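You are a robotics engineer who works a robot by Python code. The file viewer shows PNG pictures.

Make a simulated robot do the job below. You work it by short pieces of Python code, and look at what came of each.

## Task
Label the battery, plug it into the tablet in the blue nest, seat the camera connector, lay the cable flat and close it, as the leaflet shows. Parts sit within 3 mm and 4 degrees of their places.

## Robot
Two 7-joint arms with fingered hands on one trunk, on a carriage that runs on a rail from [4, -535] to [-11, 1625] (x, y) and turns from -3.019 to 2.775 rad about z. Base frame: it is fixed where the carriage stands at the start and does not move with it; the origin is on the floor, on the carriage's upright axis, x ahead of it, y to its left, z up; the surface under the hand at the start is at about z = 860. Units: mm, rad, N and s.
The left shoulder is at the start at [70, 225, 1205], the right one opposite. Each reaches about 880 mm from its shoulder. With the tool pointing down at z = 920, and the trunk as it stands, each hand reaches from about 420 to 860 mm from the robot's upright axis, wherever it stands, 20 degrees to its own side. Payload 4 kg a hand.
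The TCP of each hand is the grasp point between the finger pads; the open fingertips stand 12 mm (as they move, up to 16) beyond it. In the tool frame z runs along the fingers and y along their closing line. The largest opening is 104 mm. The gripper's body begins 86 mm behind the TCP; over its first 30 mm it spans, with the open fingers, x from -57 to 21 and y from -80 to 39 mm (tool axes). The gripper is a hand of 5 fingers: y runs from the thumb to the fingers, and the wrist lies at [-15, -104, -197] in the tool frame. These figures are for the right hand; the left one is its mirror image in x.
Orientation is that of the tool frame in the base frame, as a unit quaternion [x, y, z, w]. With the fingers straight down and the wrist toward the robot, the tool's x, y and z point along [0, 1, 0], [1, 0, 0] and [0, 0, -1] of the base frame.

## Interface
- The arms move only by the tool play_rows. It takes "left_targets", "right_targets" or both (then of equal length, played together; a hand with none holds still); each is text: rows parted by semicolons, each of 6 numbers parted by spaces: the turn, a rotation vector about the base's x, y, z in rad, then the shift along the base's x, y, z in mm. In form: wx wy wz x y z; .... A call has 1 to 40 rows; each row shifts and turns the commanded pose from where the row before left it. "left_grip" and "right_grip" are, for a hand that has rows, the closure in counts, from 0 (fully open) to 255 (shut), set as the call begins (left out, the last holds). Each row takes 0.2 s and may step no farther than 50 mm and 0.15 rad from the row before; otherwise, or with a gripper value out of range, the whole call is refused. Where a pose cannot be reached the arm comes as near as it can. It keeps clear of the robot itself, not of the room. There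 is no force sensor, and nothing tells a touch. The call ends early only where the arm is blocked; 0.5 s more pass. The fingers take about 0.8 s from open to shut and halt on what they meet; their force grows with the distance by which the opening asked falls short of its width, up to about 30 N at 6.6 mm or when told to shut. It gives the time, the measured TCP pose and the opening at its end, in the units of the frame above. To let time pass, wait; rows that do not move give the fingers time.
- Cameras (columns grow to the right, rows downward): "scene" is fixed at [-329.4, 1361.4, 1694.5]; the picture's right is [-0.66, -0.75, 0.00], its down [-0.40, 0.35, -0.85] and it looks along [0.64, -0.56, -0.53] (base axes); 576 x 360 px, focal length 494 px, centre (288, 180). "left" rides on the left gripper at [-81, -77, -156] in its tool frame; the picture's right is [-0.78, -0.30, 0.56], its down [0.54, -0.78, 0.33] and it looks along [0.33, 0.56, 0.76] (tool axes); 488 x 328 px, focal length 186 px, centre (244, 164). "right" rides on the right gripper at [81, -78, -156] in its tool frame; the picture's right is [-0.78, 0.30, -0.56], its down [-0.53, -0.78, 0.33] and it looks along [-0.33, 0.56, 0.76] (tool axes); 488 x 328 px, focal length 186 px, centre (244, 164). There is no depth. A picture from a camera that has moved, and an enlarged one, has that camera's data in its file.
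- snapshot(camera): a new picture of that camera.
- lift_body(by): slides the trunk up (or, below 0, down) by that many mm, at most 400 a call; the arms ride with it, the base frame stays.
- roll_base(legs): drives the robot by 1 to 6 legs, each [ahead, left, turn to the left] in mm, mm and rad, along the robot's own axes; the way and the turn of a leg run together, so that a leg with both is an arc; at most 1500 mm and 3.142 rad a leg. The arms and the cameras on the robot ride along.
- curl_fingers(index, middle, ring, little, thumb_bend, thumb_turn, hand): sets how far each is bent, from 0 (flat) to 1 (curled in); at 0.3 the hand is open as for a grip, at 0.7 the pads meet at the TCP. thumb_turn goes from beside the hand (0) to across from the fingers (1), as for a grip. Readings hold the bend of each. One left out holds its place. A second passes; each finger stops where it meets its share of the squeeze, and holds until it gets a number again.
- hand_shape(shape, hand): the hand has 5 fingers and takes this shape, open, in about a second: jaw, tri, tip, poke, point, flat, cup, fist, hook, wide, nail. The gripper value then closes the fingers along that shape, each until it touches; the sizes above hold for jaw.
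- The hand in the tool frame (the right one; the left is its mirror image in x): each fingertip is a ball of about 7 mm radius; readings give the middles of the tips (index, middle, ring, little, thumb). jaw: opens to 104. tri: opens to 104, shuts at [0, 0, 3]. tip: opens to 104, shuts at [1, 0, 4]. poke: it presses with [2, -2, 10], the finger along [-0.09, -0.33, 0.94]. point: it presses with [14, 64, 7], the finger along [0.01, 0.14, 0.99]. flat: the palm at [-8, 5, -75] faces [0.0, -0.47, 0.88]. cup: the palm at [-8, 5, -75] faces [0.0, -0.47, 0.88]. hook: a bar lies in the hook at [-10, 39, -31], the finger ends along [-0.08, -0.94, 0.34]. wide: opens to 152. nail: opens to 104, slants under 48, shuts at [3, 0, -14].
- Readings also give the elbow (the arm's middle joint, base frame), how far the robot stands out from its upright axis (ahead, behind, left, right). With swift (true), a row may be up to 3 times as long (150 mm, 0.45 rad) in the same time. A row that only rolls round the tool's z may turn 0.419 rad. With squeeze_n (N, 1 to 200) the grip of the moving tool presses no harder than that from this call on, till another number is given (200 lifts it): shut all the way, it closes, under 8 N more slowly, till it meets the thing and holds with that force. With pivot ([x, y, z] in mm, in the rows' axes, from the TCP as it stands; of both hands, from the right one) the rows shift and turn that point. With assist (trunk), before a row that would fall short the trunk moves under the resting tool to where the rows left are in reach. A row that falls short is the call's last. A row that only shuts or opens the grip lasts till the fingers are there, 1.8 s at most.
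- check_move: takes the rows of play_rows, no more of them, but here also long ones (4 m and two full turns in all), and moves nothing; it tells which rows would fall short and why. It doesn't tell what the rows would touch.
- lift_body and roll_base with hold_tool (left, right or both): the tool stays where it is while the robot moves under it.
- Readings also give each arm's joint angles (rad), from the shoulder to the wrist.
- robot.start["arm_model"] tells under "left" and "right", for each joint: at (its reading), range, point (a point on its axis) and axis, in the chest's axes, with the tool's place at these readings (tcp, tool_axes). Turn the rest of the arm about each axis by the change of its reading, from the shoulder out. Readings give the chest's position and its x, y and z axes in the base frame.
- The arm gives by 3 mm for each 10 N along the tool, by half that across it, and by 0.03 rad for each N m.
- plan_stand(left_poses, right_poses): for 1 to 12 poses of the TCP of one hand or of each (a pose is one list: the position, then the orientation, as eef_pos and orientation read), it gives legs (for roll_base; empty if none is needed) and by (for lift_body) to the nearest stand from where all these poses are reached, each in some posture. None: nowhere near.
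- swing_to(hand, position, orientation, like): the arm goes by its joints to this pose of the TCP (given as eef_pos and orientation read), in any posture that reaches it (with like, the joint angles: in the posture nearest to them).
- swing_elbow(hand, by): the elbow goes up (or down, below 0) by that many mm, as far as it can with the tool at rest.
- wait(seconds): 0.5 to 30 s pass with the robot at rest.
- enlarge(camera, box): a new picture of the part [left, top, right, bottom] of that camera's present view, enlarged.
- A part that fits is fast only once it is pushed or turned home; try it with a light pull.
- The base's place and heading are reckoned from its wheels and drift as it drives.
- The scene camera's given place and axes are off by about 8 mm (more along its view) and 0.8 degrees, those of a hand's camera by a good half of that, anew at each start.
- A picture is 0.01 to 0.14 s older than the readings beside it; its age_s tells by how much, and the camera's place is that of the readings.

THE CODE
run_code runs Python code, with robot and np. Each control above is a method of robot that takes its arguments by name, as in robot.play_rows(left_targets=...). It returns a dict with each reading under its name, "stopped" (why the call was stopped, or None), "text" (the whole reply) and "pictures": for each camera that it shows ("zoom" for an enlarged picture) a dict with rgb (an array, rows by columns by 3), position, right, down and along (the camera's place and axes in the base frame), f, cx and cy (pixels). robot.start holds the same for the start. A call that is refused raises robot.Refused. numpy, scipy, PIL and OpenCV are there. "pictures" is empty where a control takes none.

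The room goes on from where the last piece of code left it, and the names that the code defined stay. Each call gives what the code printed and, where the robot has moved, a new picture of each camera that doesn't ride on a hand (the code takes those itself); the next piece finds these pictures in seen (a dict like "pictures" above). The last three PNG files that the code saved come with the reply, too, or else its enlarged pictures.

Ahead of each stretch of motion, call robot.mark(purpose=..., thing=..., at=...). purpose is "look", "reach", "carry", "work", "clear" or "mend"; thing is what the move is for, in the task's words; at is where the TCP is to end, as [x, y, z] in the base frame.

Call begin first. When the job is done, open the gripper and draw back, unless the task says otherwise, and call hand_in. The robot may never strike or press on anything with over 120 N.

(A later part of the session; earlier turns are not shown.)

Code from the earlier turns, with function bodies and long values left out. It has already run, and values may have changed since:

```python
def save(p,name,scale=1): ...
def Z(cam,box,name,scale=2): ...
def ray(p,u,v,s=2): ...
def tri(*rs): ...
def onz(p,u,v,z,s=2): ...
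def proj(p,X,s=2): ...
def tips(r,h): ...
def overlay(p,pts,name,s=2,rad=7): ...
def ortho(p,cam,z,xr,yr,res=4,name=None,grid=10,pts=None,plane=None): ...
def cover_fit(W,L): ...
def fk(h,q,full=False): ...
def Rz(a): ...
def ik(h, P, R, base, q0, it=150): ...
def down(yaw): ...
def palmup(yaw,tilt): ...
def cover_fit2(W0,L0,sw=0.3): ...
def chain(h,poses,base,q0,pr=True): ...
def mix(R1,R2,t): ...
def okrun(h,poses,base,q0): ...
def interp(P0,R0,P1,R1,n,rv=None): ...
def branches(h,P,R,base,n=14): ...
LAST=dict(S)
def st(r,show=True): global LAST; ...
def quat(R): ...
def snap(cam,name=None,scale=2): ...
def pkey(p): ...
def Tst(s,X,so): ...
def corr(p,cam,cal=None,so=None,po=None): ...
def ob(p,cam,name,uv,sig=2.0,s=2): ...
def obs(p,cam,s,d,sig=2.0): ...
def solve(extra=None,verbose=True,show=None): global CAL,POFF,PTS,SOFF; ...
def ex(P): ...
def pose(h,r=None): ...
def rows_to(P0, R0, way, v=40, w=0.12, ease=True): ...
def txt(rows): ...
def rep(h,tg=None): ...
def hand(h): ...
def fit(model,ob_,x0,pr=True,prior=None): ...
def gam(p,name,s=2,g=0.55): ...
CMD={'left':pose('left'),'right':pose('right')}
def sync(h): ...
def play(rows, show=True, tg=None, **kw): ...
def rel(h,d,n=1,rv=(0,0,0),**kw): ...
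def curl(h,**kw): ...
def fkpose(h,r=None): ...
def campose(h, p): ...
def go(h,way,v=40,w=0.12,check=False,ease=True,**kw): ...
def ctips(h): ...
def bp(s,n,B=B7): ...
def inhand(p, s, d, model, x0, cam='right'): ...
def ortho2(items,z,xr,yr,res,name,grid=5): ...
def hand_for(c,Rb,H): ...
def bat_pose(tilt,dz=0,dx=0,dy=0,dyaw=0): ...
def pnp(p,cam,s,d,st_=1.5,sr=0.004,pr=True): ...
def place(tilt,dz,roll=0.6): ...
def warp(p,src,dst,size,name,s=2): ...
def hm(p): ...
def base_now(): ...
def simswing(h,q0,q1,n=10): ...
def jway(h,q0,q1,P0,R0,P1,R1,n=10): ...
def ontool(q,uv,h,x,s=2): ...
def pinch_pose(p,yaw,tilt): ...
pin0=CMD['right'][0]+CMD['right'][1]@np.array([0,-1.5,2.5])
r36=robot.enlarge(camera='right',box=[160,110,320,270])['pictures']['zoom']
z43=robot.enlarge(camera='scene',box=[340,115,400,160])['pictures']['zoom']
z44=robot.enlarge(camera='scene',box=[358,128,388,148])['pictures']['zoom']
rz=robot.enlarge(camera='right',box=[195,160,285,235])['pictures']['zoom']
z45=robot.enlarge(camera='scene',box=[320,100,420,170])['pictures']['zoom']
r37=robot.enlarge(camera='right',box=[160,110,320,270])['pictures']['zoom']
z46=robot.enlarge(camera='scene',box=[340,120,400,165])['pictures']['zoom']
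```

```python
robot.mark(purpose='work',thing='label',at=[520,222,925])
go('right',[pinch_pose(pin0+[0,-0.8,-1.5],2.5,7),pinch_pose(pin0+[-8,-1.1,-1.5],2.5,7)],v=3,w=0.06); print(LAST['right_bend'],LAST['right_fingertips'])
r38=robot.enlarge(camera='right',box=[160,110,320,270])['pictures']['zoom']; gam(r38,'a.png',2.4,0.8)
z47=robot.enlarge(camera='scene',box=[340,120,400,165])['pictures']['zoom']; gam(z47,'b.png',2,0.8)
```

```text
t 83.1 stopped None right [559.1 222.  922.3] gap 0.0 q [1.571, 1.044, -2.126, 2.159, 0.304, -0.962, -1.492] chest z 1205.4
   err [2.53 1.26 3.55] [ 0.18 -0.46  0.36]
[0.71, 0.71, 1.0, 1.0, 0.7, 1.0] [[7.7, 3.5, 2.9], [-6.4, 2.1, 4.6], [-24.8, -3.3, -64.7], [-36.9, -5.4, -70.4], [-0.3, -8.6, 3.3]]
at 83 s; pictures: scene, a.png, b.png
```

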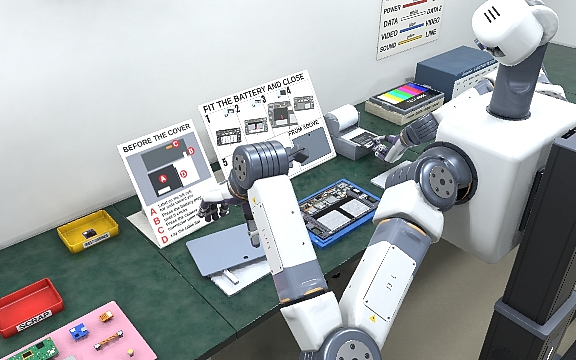

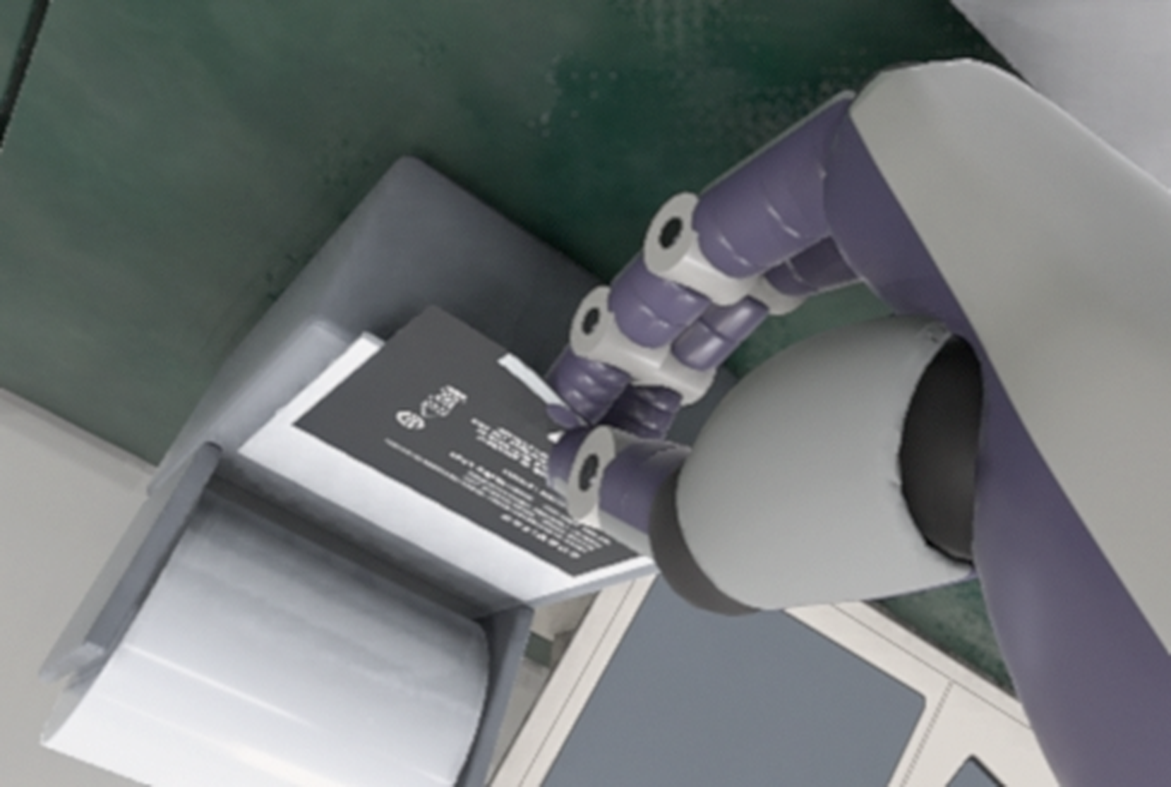

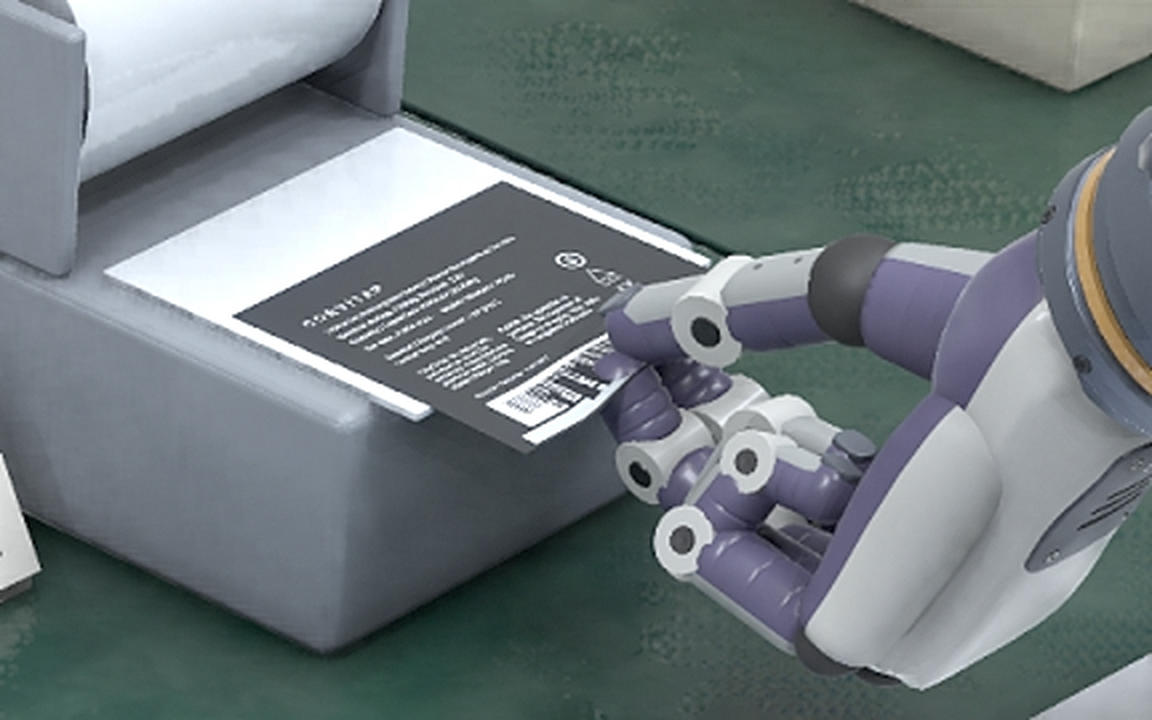

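```python
go('right',[pinch_pose(pin0+[-13,-1.3,3],2.5,10)],v=2.5,w=0.06); print(LAST['right_bend'],LAST['right_fingertips'])
r39=robot.enlarge(camera='right',box=[160,110,320,270])['pictures']['zoom']; gam(r39,'a.png',2.4,0.8)
z48=robot.enlarge(camera='scene',box=[340,120,400,165])['pictures']['zoom']; gam(z48,'b.png',2,0.8)
```

```text
t 84.4 stopped None right [556.3 220.6 924.5] gap 0.0 q [1.635, 1.04, -2.154, 2.173, 0.41, -0.969, -1.532] chest z 1205.3
   err [4.79 0.07 1.1 ] [-0.07 -0.54 -0.13]
[0.71, 0.7, 1.0, 1.0, 0.7, 1.0] [[7.7, 3.5, 2.9], [-5.8, 4.0, 4.4], [-24.8, -3.3, -64.7], [-36.9, -5.4, -70.4], [0.0, -7.1, 3.0]]
at 84 s; pictures: scene, a.png, b.png
```

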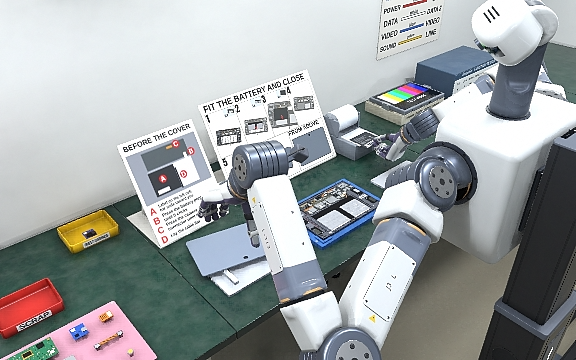

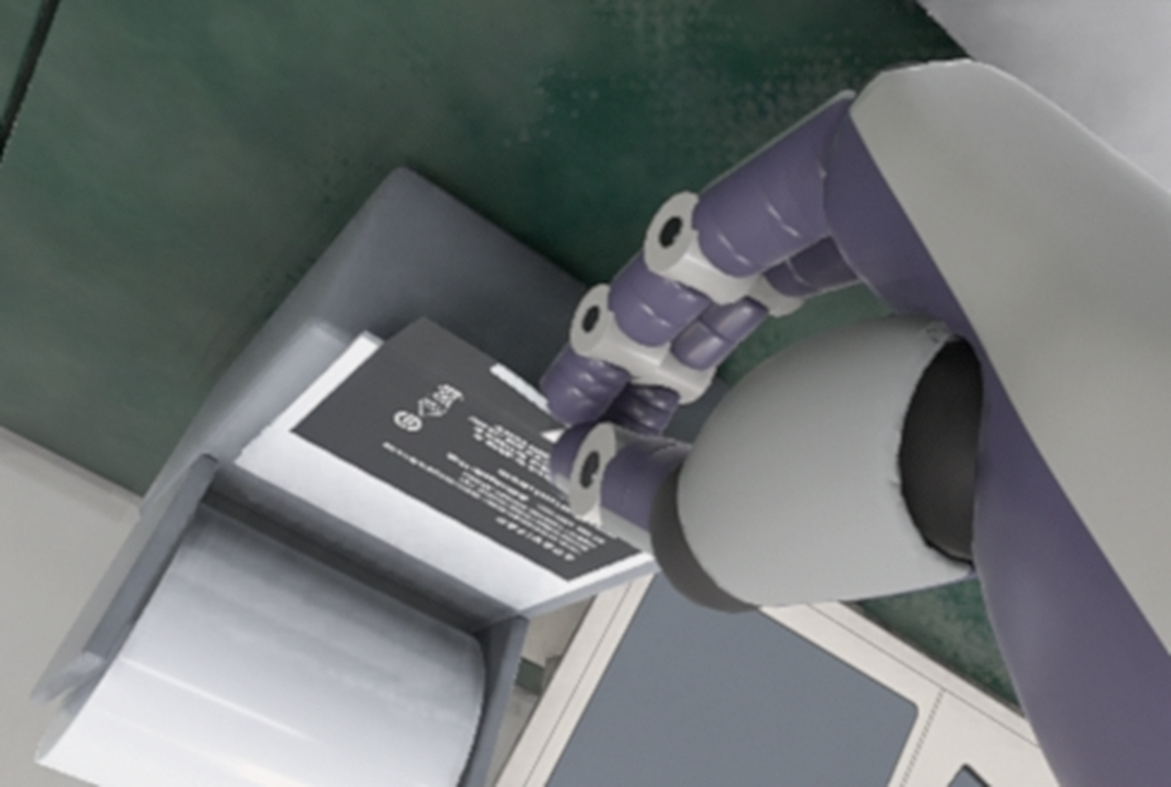

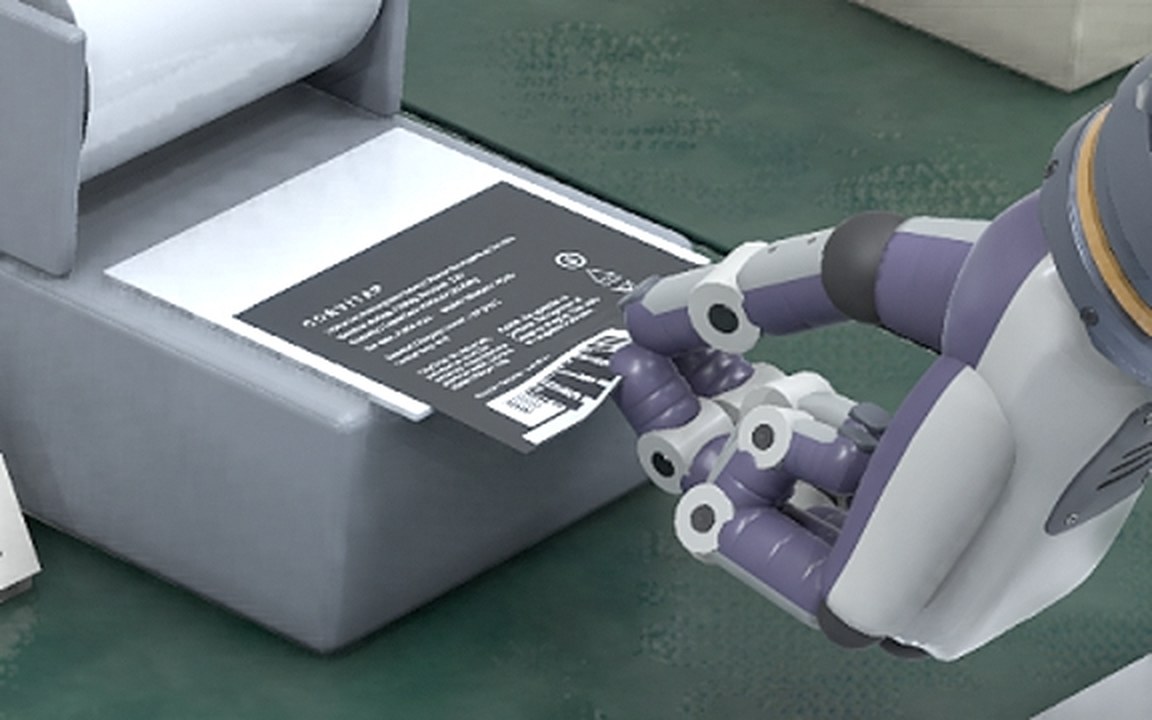

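```python
print(LAST.keys())
print(LAST['text'][:3000])
Z('scene',[330,110,410,175],'d1.png',2)
p=snap('right'); save(p,'r1.png',2)
p=snap('scene'); save(p,'s1.png',2)
```

```text
dict_keys(['stopped', 'text', 'time_s', 'left_eef_pos', 'left_orientation', 'left_finger_gap', 'left_shape', 'left_bend', 'left_fingertips', 'left_joint angles', 'left_elbow', 'right_eef_pos', 'right_orientation', 'right_finger_gap', 'right_shape', 'right_bend', 'right_fingertips', 'right_joint angles', 'right_elbow', "right joints allow a turn about the tool's z of", 'trunk travel left (down, up)', 'robot x, y, heading', 'stands out', 'chest position', 'chest axes', 'pictures'])
time_s: 84.4
left_eef_pos: [306.4, 946.1, 1100.1]
left_orientation: [0.708, 0.706, 0.001, -0.001]
left_finger_gap: 103.7
left_shape: jaw
left_bend: [0.3, 0.3, 0.3, 0.3, 0.3, 0.97]
left_fingertips: [[-5.4, 57.8, 2.8], [10.5, 59.1, 4.5], [27.7, 60.3, 0.3], [42.8, 56.3, -18.7], [-0.5, -58.9, 1.8]]
left_joint angles: [-0.733, 1.035, 1.433, 2.314, 1.517, -1.658, 0.209]
left_elbow: [-33.6, 1007.9, 1087.4]
right_eef_pos: [556.3, 220.6, 924.5]
right_orientation: [0.551, -0.528, 0.448, -0.466]
right_finger_gap: 0.0
right_shape: tri
right_bend: [0.71, 0.7, 1.0, 1.0, 0.7, 1.0]
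right_fingertips: [[7.7, 3.5, 2.9], [-5.8, 4.0, 4.4], [-24.8, -3.3, -64.7], [-36.9, -5.4, -70.4], [0.0, -7.1, 3.0]]
right_joint angles: [1.635, 1.04, -2.154, 2.173, 0.41, -0.969, -1.532]
right_elbow: [254.5, -27.1, 1208.3]
right joints allow a turn about the tool's z of: [1.047, -1.571]
trunk travel left (down, up): [-700.0, 240.0]
robot x, y, heading: [-3.2, 479.8, -0.0]
stands out: [576.0, 228.0, 1365.0, 1237.0]
chest position: [-1.6, 480.4, 1205.3]
chest axes: [[1.0, -0.0007, -0.0015], [0.0007, 1.0, -0.0003], [0.0015, 0.0003, 1.0]]
at 84 s; pictures: d1.png, r1.png, s1.png
```

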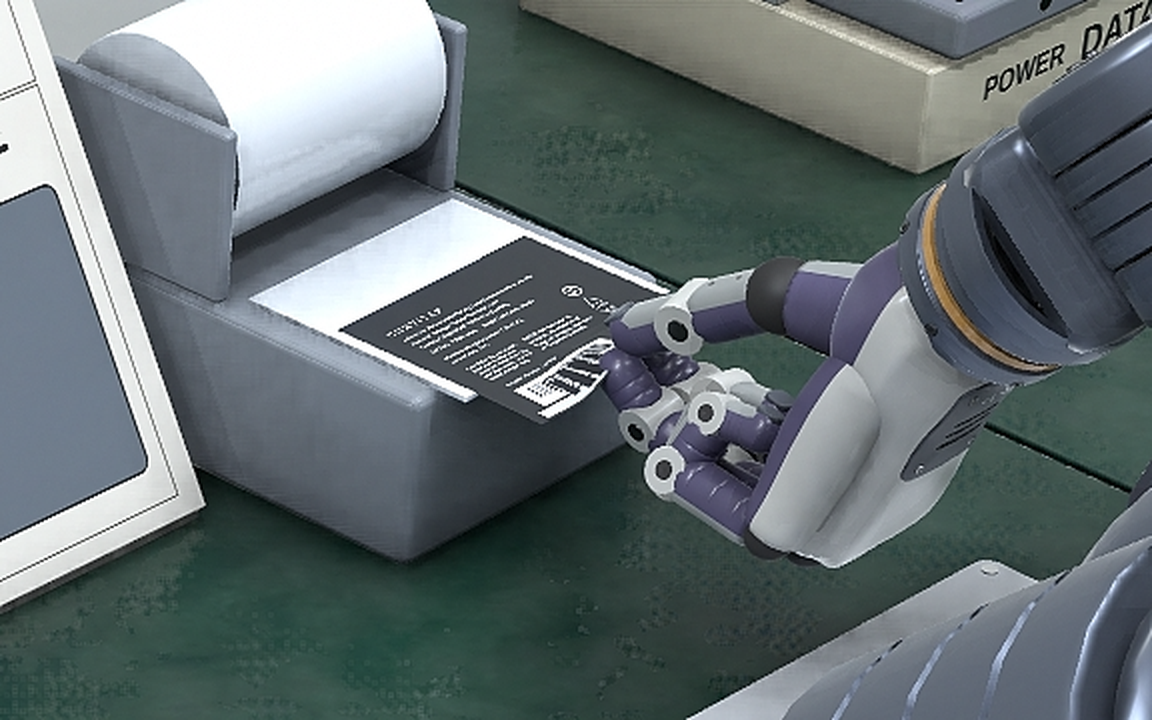

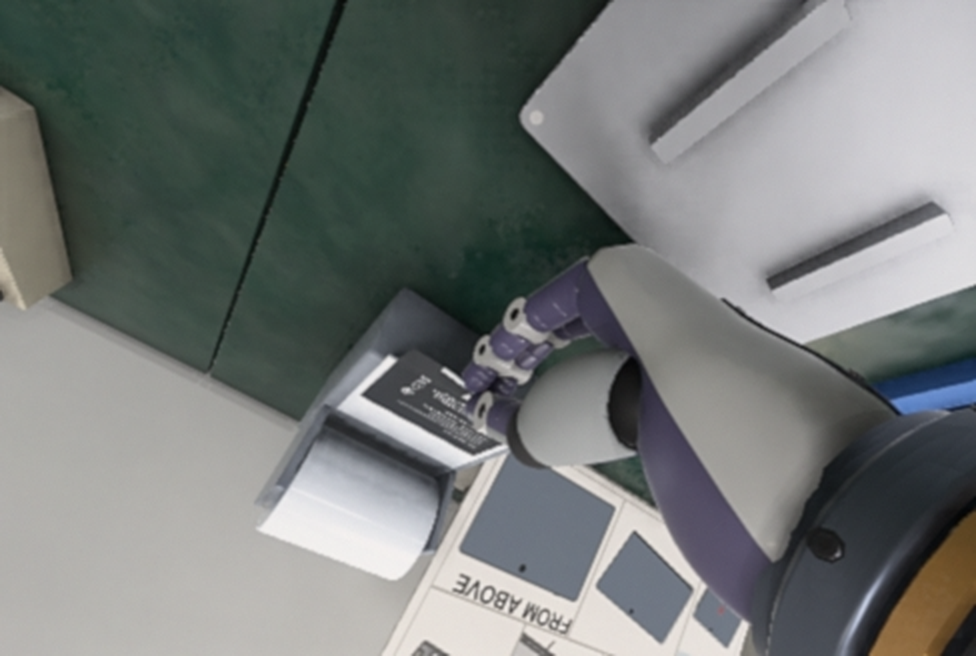

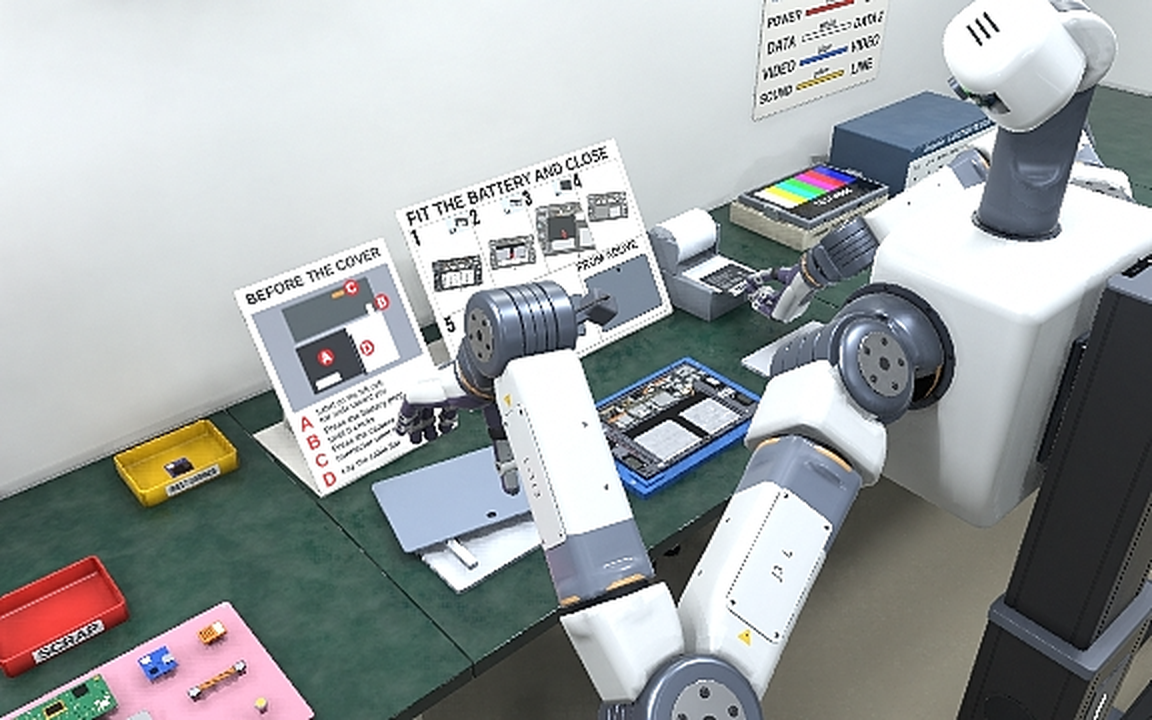

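```python
import inspect
print(robot.start['arm_model']['left'])
p=Z('scene',[330,110,410,175],'d1.png',2)
print(type(p), p.keys() if isinstance(p,dict) else '')
q=corr(p,'scene')
for n,uv,z in [('deck nl top',(415,405),917),('deck nl bottom',(405,560),860.3),('wall foot',(225,300),917),('liner nl',(470,401),920),('liner fl',(250,300),920),('lab nl',(543,423),920),('lab fl',(340,328),920.3)]:
    print(n,np.round(onz(ray(q,uv[0],uv[1],2),z),1))
print(base_now())
print(np.round(down(0),2)); print(np.round(down(-60),2)); print(np.round(palmup(0,10),2))
```

```text
{'at': [-0.73409, 1.03463, 1.43414, 2.315, 1.51809, -1.65719, 0.20961], 'range': [[-1.15192, 2.96706], [-0.40143, 2.56563], [-2.56563, 2.56563], [0.03491, 2.51327], [-2.86234, 2.86234], [-2.00713, 2.00713], [-3.00197, 3.00197]], 'point': [[70.0, 155.0, 0.0], [70.0, 225.0, 0.0], [35.1, 312.7, -38.7], [-33.0, 527.4, -118.1], [45.4, 525.4, -49.3], [203.4, 479.7, 93.2], [236.5, 479.7, 49.3]], 'axis': [[0.0, -1.0, 0.0], [0.7424, 0.0, -0.67], [0.3422, -0.8597, 0.3793], [0.6571, -0.0696, -0.7506], [-0.7259, 0.21, -0.6549], [-0.1683, -0.9775, -0.1269], [-0.6017, -0.0002, 0.7987]], 'slides': [False, False, False, False, False, False, False], 'tcp': [307.8, 464.8, -104.1], 'tool_axes': [[0.0021, 1.0, 0.0017], [1.0, -0.0021, -0.0002], [-0.0002, 0.0017, -1.0]]}
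<class 'dict'> dict_keys(['position', 'right', 'down', 'along', 'f', 'cx', 'cy', 'age_s', 'rgb'])
Traceback (most recent call last):
  File "code89", line 7, in <module>
    print(n,np.round(onz(ray(q,uv[0],uv[1],2),z),1))
                     ~~~^^^^^^^^^^^^^^^^^^^^^^^^
TypeError: onz() missing 2 required positional arguments: 'v' and 'z'
at 84 s; pictures: d1.png
```

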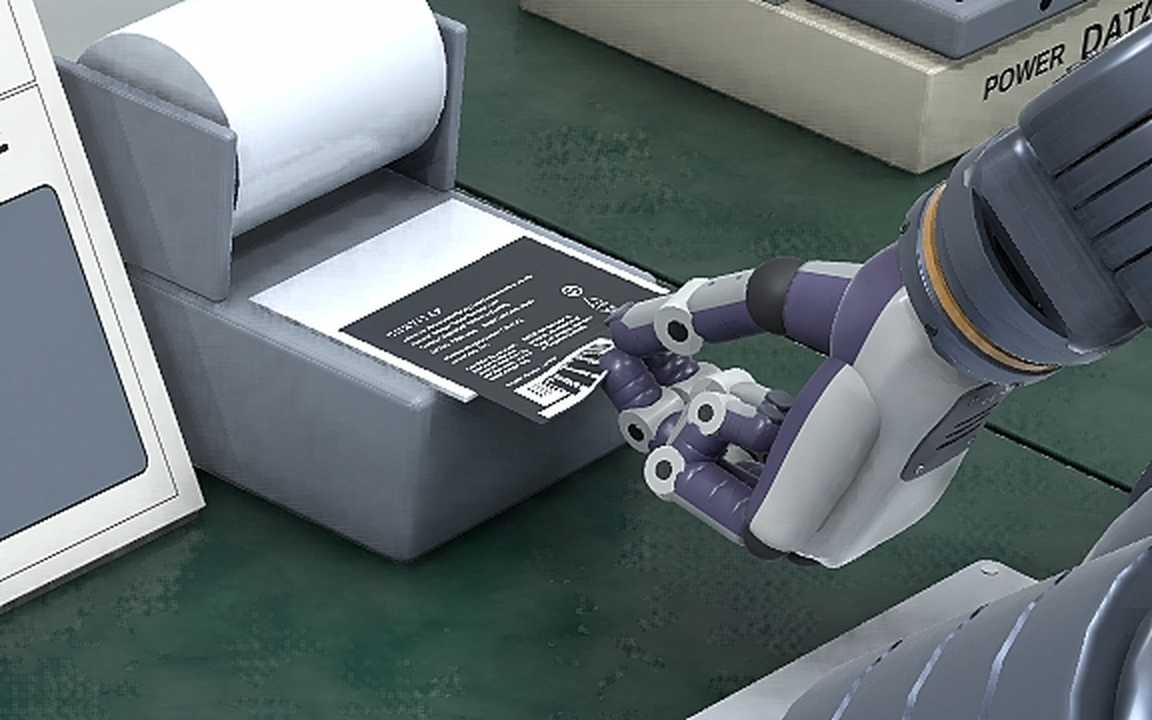

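```python
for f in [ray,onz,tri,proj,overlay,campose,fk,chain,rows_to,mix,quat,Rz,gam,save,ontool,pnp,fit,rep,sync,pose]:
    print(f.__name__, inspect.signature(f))
for n,uv,z in [('deck nl top',(415,405),917),('deck nl bottom',(405,560),860.3),('wall foot',(225,300),917),('liner nl',(470,401),920),('liner fl',(250,300),920),('lab nl',(543,423),920),('lab fl',(340,328),920.3)]:
    print(n,np.round(onz(q,uv[0],uv[1],z,2),1))
print(base_now())
for R in [down(0),down(-60),palmup(0,10)]:
    print(type(R)); print(np.round(R.as_matrix() if hasattr(R,'as_matrix') else R,2))
print(CMD)
```

```text
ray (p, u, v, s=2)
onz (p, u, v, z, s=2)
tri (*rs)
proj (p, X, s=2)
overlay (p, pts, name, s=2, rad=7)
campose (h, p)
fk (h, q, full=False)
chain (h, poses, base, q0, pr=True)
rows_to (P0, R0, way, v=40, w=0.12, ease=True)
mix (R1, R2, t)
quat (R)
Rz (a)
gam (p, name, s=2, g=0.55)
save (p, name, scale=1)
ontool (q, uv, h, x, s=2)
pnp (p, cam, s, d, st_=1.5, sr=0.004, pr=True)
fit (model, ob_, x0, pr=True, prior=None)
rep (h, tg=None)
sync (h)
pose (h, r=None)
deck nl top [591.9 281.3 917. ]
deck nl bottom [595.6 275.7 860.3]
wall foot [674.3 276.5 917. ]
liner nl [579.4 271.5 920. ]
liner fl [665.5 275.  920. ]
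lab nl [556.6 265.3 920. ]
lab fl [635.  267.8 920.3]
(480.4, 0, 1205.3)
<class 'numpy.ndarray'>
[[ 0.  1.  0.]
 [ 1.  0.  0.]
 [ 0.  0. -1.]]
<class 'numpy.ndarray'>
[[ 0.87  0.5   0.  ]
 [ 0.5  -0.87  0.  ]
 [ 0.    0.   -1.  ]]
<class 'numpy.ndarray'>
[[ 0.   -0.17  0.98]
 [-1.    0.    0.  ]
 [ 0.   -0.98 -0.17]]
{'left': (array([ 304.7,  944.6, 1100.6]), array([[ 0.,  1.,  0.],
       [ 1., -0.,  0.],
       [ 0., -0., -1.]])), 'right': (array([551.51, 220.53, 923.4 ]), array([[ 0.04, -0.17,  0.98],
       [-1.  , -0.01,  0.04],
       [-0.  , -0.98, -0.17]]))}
at 84 s; pictures: none, as the robot has not moved
```

```python
import glob,os,time
fs=sorted(glob.glob('*.png'),key=os.path.getmtime)
print(os.getcwd())
for f in fs[-30:]: print(f,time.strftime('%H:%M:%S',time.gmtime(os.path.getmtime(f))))
p1=Z('scene',[340,132,382,158],'d2.png',2)
p2=Z('right',[170,165,270,240],'d3.png',2)
```

```text
/workdir/runs/start0
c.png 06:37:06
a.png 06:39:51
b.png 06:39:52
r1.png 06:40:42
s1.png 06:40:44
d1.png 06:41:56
at 84 s; pictures: d2.png, d3.png
```

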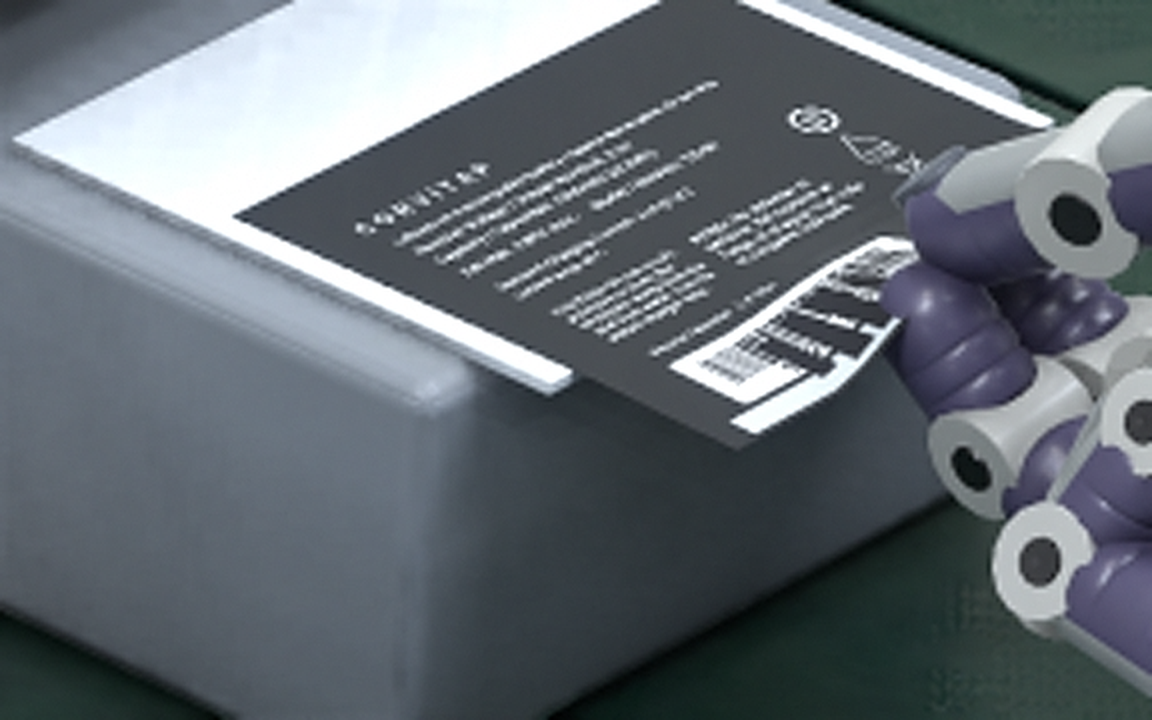

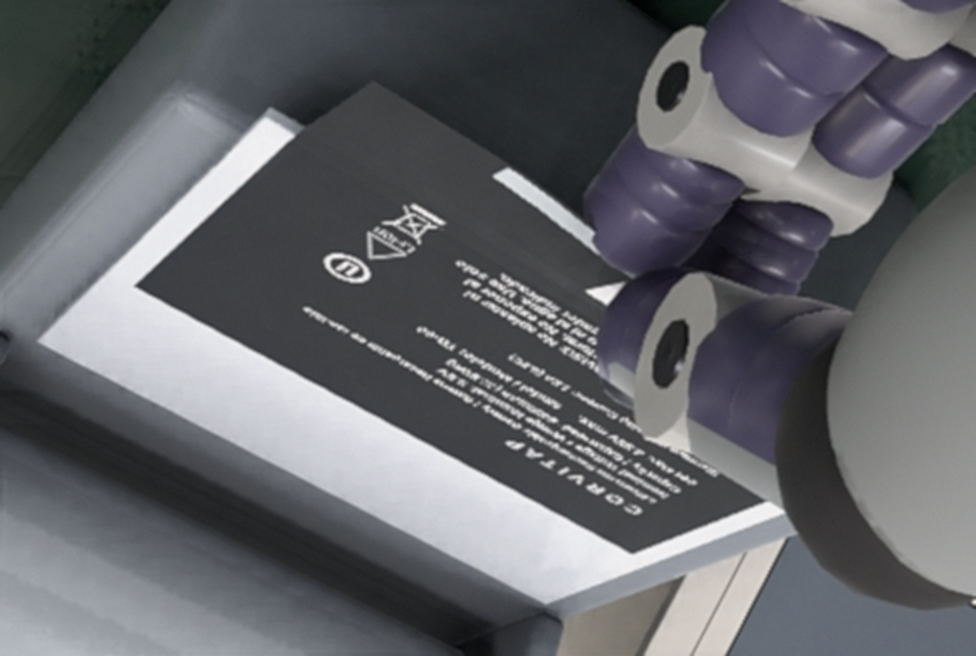

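```python
from scipy.spatial.transform import Rotation as Rot
def pk(yaw,pitch):
    return Rot.from_euler('z',yaw,degrees=True).as_matrix()@Rot.from_euler('y',-pitch,degrees=True).as_matrix()@down(0)
B=base_now()
ql=np.array(LAST['left_joint angles'])
Pt=np.array([608,279,927.]); Rt=pk(-60,30)
print('branches');
b=branches('left',Pt,Rt,B,n=20)
print(b)
P0,R0=CMD['left']
poses=[(P0+(np.array([560,370,1010.])-P0)*t,mix(R0,Rt,t)) for t in np.linspace(0,1,9)[1:]]+[(Pt,Rt)]
chain('left',poses,B,ql)
print(go('left',[(np.array([560,370,1010.]),Rt),(Pt,Rt)],check=True))
```

```text
branches
[(array([ 1.46,  0.11, -1.91,  1.32,  0.2 , -0.17,  1.42]), np.float64(0.5121121130283186), array([ 407.3 ,  724.26, 1161.97])), (array([ 1.57,  0.06, -2.09,  1.32,  2.77,  0.18, -0.98]), np.float64(0.09554456970677228), array([ 410.44,  708.7 , 1195.81])), (array([ 1.33,  0.14, -1.72,  1.32,  0.66, -0.23,  0.77]), np.float64(0.5443923037800347), array([ 399.13,  734.3 , 1122.59])), (array([ 0.79, -0.01, -0.88,  1.32,  0.83, -0.69, -0.24]), np.float64(0.39085474105091206), array([321.09, 686.47, 975.96])), (array([ 0.65, -0.17, -0.6 ,  1.32, -2.43,  0.85,  2.67]), np.float64(0.22938540255671122), array([283.69, 636.21, 949.26])), (array([ 1.32,  0.14, -1.7 ,  1.32, -2.45,  0.24, -2.42]), np.float64(0.4123446656136194), array([ 397.96,  734.89, 1118.26]))]
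Traceback (most recent call last):
  File "code92", line 12, in <module>
    chain('left',poses,B,ql)
    ~~~~~^^^^^^^^^^^^^^^^^^^
  File "code13", line 6, in chain
    for n,P,R in poses:
        ^^^^^
ValueError: not enough values to unpack (expected 3, got 2)
at 84 s; pictures: none, as the robot has not moved
```

```python
poses=[(str(i),)+p for i,p in enumerate(poses)]
chain('left',poses,B,ql)
try: print(go('left',[(np.array([560,370,1010.]),Rt),(Pt,Rt)],check=True))
except Exception as e: print(e)
for q1 in [b[0][0],b[2][0]]:
    print('swing'); print(simswing('left',ql,q1))
```

```text
0 [-0.52  1.06  1.16  2.44  1.48 -1.59  0.31] err 0.1 m 0.07 [   3. 1011. 1071.]
   1 [-0.37  1.16  0.84  2.49  1.4  -1.42  0.43] err 13.5 m 0.02 [  38. 1023. 1086.]
   2 [-0.12  1.38  0.36  2.49  1.26 -1.12  0.6 ] err 28.9 m 0.02 [  82. 1040. 1145.]
   3 [-0.46  2.02  0.38  2.49  0.85 -0.51  1.23] err 0.1 m 0.02 [ 155. 1009. 1335.]
   4 [-0.79  2.25  0.63  2.39  0.45 -0.46  1.63] err 0.1 m 0.13 [ 240.  962. 1352.]
   5 [-1.01  2.44  0.8   2.23  0.22 -0.44  1.81] err 0.1 m 0.12 [ 305.  913. 1338.]
   6 [-1.13  2.55  0.92  2.04  0.05 -0.37  1.9 ] err 62.1 m 0.02 [ 338.  883. 1318.]
   7 [-1.13  2.55  0.97  1.85 -0.28 -0.3   2.15] err 227.8 m 0.02 [ 338.  883. 1319.]
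   8 [-1.13  2.55  0.92  1.71 -0.48 -0.46  2.37] err 496.9 m 0.02 [ 338.  883. 1318.]
21 left hand would fall short: row 6 (row 6: joint 4 at its end (1 is at the shoulder); short by 20.0 mm and 0.035 rad; another posture of the arm reaches the last pose; with assist the robot looks for a place from which the rows are in reach)
left fingertips at the last pose, as now bent (base frame): [[628.0, 231.0, 953.0], [644.0, 239.0, 953.0], [658.0, 248.0, 957.0], [665.0, 266.0, 972.0], [583.0, 323.0, 896.0]]
None
swing
0.0 [ 306.  946. 1101.] wrist [ 202.  960. 1299.] elbow [ -34. 1008. 1087.] z [-0.  0. -1.] y [ 1. -0. -0.]
0.1 [ 361.  945. 1057.] wrist [ 237.  989. 1238.] elbow [ -15.  991. 1039.] z [ 0.1  -0.23 -0.97] y [0.99 0.16 0.06]
0.2 [ 427.  920. 1010.] wrist [ 288.  988. 1172.] elbow [ 20. 970. 996.] z [ 0.18 -0.42 -0.89] y [0.96 0.27 0.07]
0.3 [499. 864. 972.] wrist [ 351.  953. 1114.] elbow [ 69. 945. 963.] z [ 0.23 -0.56 -0.8 ] y [0.95 0.31 0.06]
0.4 [568. 775. 952.] wrist [ 417.  884. 1076.] elbow [127. 917. 945.] z [ 0.25 -0.66 -0.71] y [0.95 0.29 0.06]
0.5 [621. 663. 952.] wrist [ 473.  791. 1060.] elbow [189. 886. 943.] z [ 0.23 -0.71 -0.66] y [0.97 0.22 0.11]
0.6 [648. 541. 965.] wrist [ 507.  687. 1059.] elbow [251. 853. 959.] z [ 0.21 -0.74 -0.64] y [0.97 0.09 0.2 ]
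0.7 [646. 425. 978.] wrist [ 517.  587. 1063.] elbow [308. 819. 992.] z [ 0.18 -0.73 -0.66] y [ 0.94 -0.07  0.34]
0.8 [625. 334. 978.] wrist [ 513.  509. 1061.] elbow [ 354.  786. 1039.] z [ 0.17 -0.68 -0.71] y [ 0.84 -0.28  0.47]
0.9 [604. 282. 958.] wrist [ 510.  462. 1052.] elbow [ 387.  754. 1097.] z [ 0.18 -0.59 -0.79] y [ 0.66 -0.52  0.54]
1.0 [606. 279. 927.] wrist [ 525.  450. 1046.] elbow [ 406.  724. 1162.] z [ 0.25 -0.43 -0.87] y [ 0.43 -0.75  0.5 ]
None
swing
0.0 [ 306.  946. 1101.] wrist [ 202.  960. 1299.] elbow [ -34. 1008. 1087.] z [-0.  0. -1.] y [ 1. -0. -0.]
0.1 [ 356.  941. 1059.] wrist [ 235.  990. 1241.] elbow [ -17.  992. 1042.] z [ 0.08 -0.22 -0.97] y [0.99 0.09 0.06]
0.2 [ 415.  915. 1015.] wrist [ 282.  994. 1177.] elbow [  15.  972. 1000.] z [ 0.15 -0.41 -0.9 ] y [0.98 0.15 0.1 ]
0.3 [480. 861. 978.] wrist [ 341.  966. 1118.] elbow [ 59. 948. 967.] z [ 0.18 -0.56 -0.81] y [0.98 0.16 0.11]
0.4 [543. 779. 955.] wrist [ 405.  907. 1076.] elbow [112. 921. 946.] z [ 0.18 -0.66 -0.73] y [0.98 0.13 0.13]
0.5 [594. 675. 948.] wrist [ 463.  822. 1054.] elbow [171. 892. 940.] z [ 0.15 -0.72 -0.68] y [0.98 0.05 0.17]
0.6 [623. 561. 953.] wrist [ 503.  724. 1049.] elbow [231. 861. 949.] z [ 0.11 -0.74 -0.67] y [ 0.97 -0.07  0.24]
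0.7 [629. 452. 961.] wrist [ 522.  625. 1053.] elbow [287. 828. 975.] z [ 0.08 -0.71 -0.7 ] y [ 0.92 -0.22  0.34]
0.8 [618. 361. 960.] wrist [ 524.  540. 1056.] elbow [ 335.  796. 1014.] z [ 0.09 -0.65 -0.75] y [ 0.81 -0.39  0.44]
0.9 [605. 301. 947.] wrist [ 520.  480. 1052.] elbow [ 373.  765. 1064.] z [ 0.14 -0.56 -0.82] y [ 0.65 -0.57  0.5 ]
1.0 [606. 279. 927.] wrist [ 525.  450. 1046.] elbow [ 398.  734. 1123.] z [ 0.25 -0.43 -0.87] y [ 0.43 -0.75  0.5 ]
None
at 84 s; pictures: scene
```

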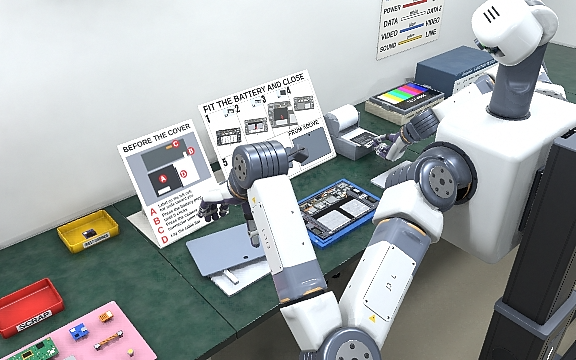

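```python
for P1,R1 in [(np.array([520,470,1050.]),pk(-55,30)),(np.array([540,400,1030.]),pk(-60,30))]:
    b=branches('left',P1,R1,B,n=20)
    for x in b: print(np.round(x[0],2),round(float(x[1]),2),np.round(x[2]))
    q1=ik('left',P1,R1,B,np.array([1.35,0.3,-1.7,1.8,0.6,-0.5,0.8]))
    print(q1)
    q1=q1[0] if isinstance(q1,tuple) else q1
    simswing('left',ql,q1)
    chain('left',[('a',P1,R1),('b',(P1+Pt)/2,Rt),('c',Pt,Rt)],B,q1)
```

```text
[ 0.47 -0.02 -0.23  2.1  -2.42  1.49  2.82] 0.18 [242. 695. 912.]
[ 0.59  0.3  -0.46  2.1   0.85 -1.23 -0.07] 0.41 [266. 798. 943.]
[ 1.28  0.79 -1.36  2.1   0.86 -0.6   0.59] 0.41 [ 314.  933. 1138.]
[ 1.28  0.79 -1.35  2.1  -2.28  0.6  -2.56] 0.41 [ 314.  933. 1136.]
[ 1.85  0.74 -2.02  2.1   0.34 -0.33  1.41] 0.41 [ 325.  921. 1270.]
[-1.11  2.49  0.9   2.1  -0.08 -0.31  1.94] 0.04 [ 326.  900. 1318.]
(array([ 1.2 ,  0.77, -1.26,  2.1 ,  0.88, -0.65,  0.52]), np.float64(8.950110139635981e-05), np.float64(0.4111593694150386), array([ 311.17,  929.34, 1117.61]))
0.0 [ 306.  946. 1101.] wrist [ 202.  960. 1299.] elbow [ -34. 1008. 1087.] z [-0.  0. -1.] y [ 1. -0. -0.]
0.1 [ 348.  922. 1080.] wrist [ 231.  961. 1266.] elbow [ -10. 1003. 1059.] z [ 0.07 -0.11 -0.99] y [ 1.   -0.02  0.07]
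0.2 [ 392.  888. 1064.] wrist [ 265.  949. 1238.] elbow [  20.  997. 1036.] z [ 0.13 -0.21 -0.97] y [ 0.99 -0.06  0.14]
0.3 [ 434.  844. 1056.] wrist [ 301.  927. 1216.] elbow [  56.  990. 1019.] z [ 0.17 -0.29 -0.94] y [ 0.97 -0.1   0.21]
0.4 [ 472.  791. 1055.] wrist [ 336.  893. 1200.] elbow [  95.  982. 1009.] z [ 0.21 -0.36 -0.91] y [ 0.95 -0.16  0.28]
0.5 [ 502.  731. 1060.] wrist [ 368.  851. 1191.] elbow [ 136.  974. 1007.] z [ 0.23 -0.42 -0.88] y [ 0.91 -0.24  0.35]
0.6 [ 523.  668. 1066.] wrist [ 393.  804. 1188.] elbow [ 177.  965. 1013.] z [ 0.24 -0.46 -0.86] y [ 0.85 -0.32  0.41]
0.7 [ 532.  606. 1072.] wrist [ 410.  754. 1186.] elbow [ 217.  956. 1028.] z [ 0.25 -0.47 -0.84] y [ 0.78 -0.41  0.46]
0.8 [ 533.  549. 1073.] wrist [ 419.  706. 1184.] elbow [ 253.  946. 1051.] z [ 0.26 -0.47 -0.84] y [ 0.7  -0.51  0.5 ]
0.9 [ 527.  502. 1066.] wrist [ 422.  665. 1178.] elbow [ 284.  938. 1081.] z [ 0.27 -0.45 -0.85] y [ 0.6  -0.61  0.51]
1.0 [ 518.  470. 1050.] wrist [ 422.  634. 1169.] elbow [ 310.  929. 1118.] z [ 0.29 -0.41 -0.87] y [ 0.5  -0.71  0.5 ]
   a [ 1.08  0.74 -1.12  2.1   0.91 -0.72  0.42] err 0.0 m 0.41 [ 307.  921. 1089.]
   b [ 1.    0.42 -1.14  1.75  0.9  -0.65  0.19] err 0.0 m 0.76 [ 342.  826. 1040.]
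   c [ 1.01  0.11 -1.23  1.32  0.9  -0.49  0.07] err 0.0 m 0.51 [ 361.  725. 1030.]
[ 1.5   0.58 -1.66  1.91 -2.39  0.41 -2.35] 0.48 [ 364.  876. 1184.]
[ 1.13  0.54 -1.21  1.91  0.92 -0.66  0.35] 0.61 [ 345.  864. 1083.]
[ 2.08  0.32 -2.39  1.91  2.48  0.35 -0.45] 0.18 [ 362.  799. 1353.]
[ 0.65  0.17 -0.58  1.91  0.83 -1.14 -0.15] 0.57 [287. 753. 947.]
[ 0.53 -0.06 -0.37  1.91 -2.43  1.34  2.78] 0.22 [258. 677. 922.]
[ 1.73  0.54 -1.94  1.91  0.4  -0.29  1.31] 0.61 [ 369.  863. 1246.]
(array([ 1.2 ,  0.56, -1.3 ,  1.91,  0.91, -0.61,  0.41]), np.float64(6.958537792847644e-06), np.float64(0.6058066090545575), array([ 349.96,  869.32, 1101.59]))
0.0 [ 306.  946. 1101.] wrist [ 202.  960. 1299.] elbow [ -34. 1008. 1087.] z [-0.  0. -1.] y [ 1. -0. -0.]
0.1 [ 347.  927. 1074.] wrist [ 230.  969. 1260.] elbow [ -13.  999. 1054.] z [ 0.07 -0.13 -0.99] y [ 1.   -0.01  0.07]
0.2 [ 393.  896. 1052.] wrist [ 266.  964. 1223.] elbow [  16.  989. 1024.] z [ 0.12 -0.26 -0.96] y [ 0.99 -0.03  0.13]
0.3 [ 440.  851. 1038.] wrist [ 308.  943. 1193.] elbow [  53.  977. 1001.] z [ 0.16 -0.36 -0.92] y [ 0.98 -0.07  0.2 ]
0.4 [ 484.  792. 1032.] wrist [ 351.  907. 1171.] elbow [ 96. 964. 985.] z [ 0.19 -0.45 -0.87] y [ 0.96 -0.12  0.27]
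0.5 [ 521.  723. 1035.] wrist [ 392.  858. 1159.] elbow [142. 950. 980.] z [ 0.19 -0.51 -0.84] y [ 0.92 -0.2   0.33]
0.6 [ 546.  648. 1043.] wrist [ 425.  798. 1155.] elbow [190. 934. 984.] z [ 0.19 -0.55 -0.81] y [ 0.87 -0.29  0.4 ]
0.7 [ 558.  571. 1051.] wrist [ 447.  734. 1157.] elbow [237. 918. 999.] z [ 0.19 -0.56 -0.81] y [ 0.79 -0.4   0.46]
0.8 [ 557.  500. 1054.] wrist [ 458.  671. 1159.] elbow [ 280.  901. 1024.] z [ 0.19 -0.54 -0.82] y [ 0.69 -0.52  0.5 ]
0.9 [ 549.  441. 1048.] wrist [ 459.  615. 1157.] elbow [ 318.  885. 1059.] z [ 0.21 -0.5  -0.84] y [ 0.57 -0.64  0.52]
1.0 [ 538.  400. 1030.] wrist [ 457.  571. 1149.] elbow [ 348.  869. 1102.] z [ 0.25 -0.43 -0.87] y [ 0.43 -0.75  0.5 ]
   a [ 1.08  0.52 -1.15  1.91  0.93 -0.7   0.3 ] err 0.0 m 0.61 [ 342.  859. 1069.]
   b [ 1.    0.31 -1.16  1.65  0.86 -0.64  0.19] err 0.0 m 0.71 [ 352.  792. 1035.]
   c [ 1.01  0.11 -1.23  1.32  0.9  -0.49  0.07] err 0.0 m 0.51 [ 361.  725. 1030.]
at 84 s; pictures: none, as the robot has not moved
```

```python
robot.mark(purpose='reach',thing='label dispenser (to hold it down)',at=[608,279,927])
r=robot.hand_shape(shape='poke',hand='left'); st(r,False)
P1=np.array([545,385,1020.]); R1=pk(-60,30)
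r=robot.swing_to(hand='left',position=P1.tolist(),orientation=list(quat(R1)),like=[1.35,0.55,-1.5,1.88,0.8,-0.5,0.65]); st(r)
CMD['left']=(P1,R1)
print(r['left_fingertips'],r['left_bend'])
pl=snap('left'); save(pl,'l1.png',2)
```

```text
t 91.3 stopped None
left [544.3, 385.8, 1019.4] [0.933, 0.249, 0.069, 0.25] gap 0.4 q [1.34, 0.534, -1.492, 1.855, 0.829, -0.494, 0.588]
right [551.9, 220.2, 925.0] [0.551, -0.529, 0.447, -0.465] gap 0.0 q [1.637, 1.047, -2.157, 2.185, 0.412, -0.972, -1.534]
[[-1.6, -0.3, 3.8], [8.9, -3.6, -47.0], [24.4, -6.3, -55.3], [37.0, -9.4, -61.4], [-6.2, -2.4, -41.2]] [0.71, 0.93, 0.95, 0.96, 1.0, 1.0]
at 91 s; pictures: scene, l1.png
```

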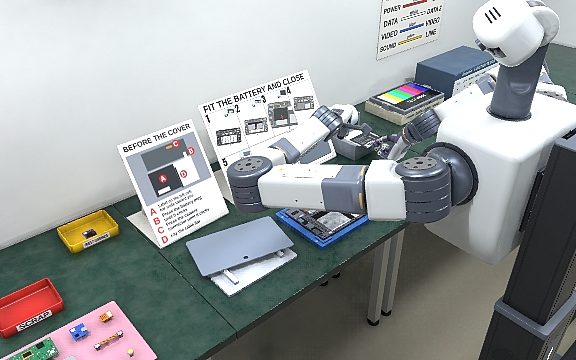

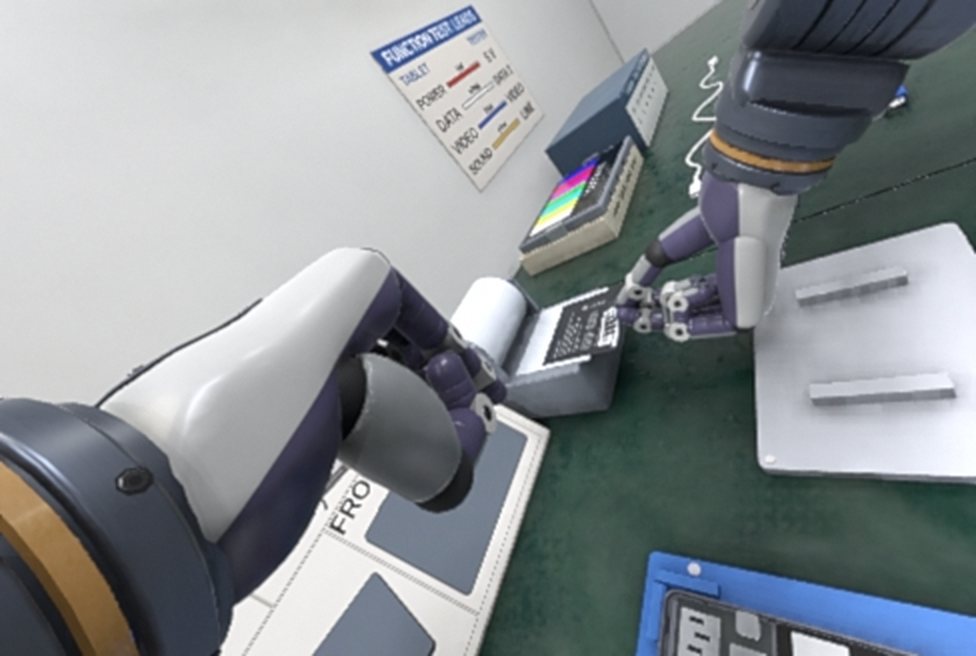

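```python
pcov=Z('scene',[180,205,310,300],'cov.png',2)
p1=Z('scene',[335,120,400,165],'d2.png',2)
p2=Z('left',[240,120,360,215],'d3.png',2)
```

```text
at 91 s; pictures: cov.png, d2.png, d3.png
```

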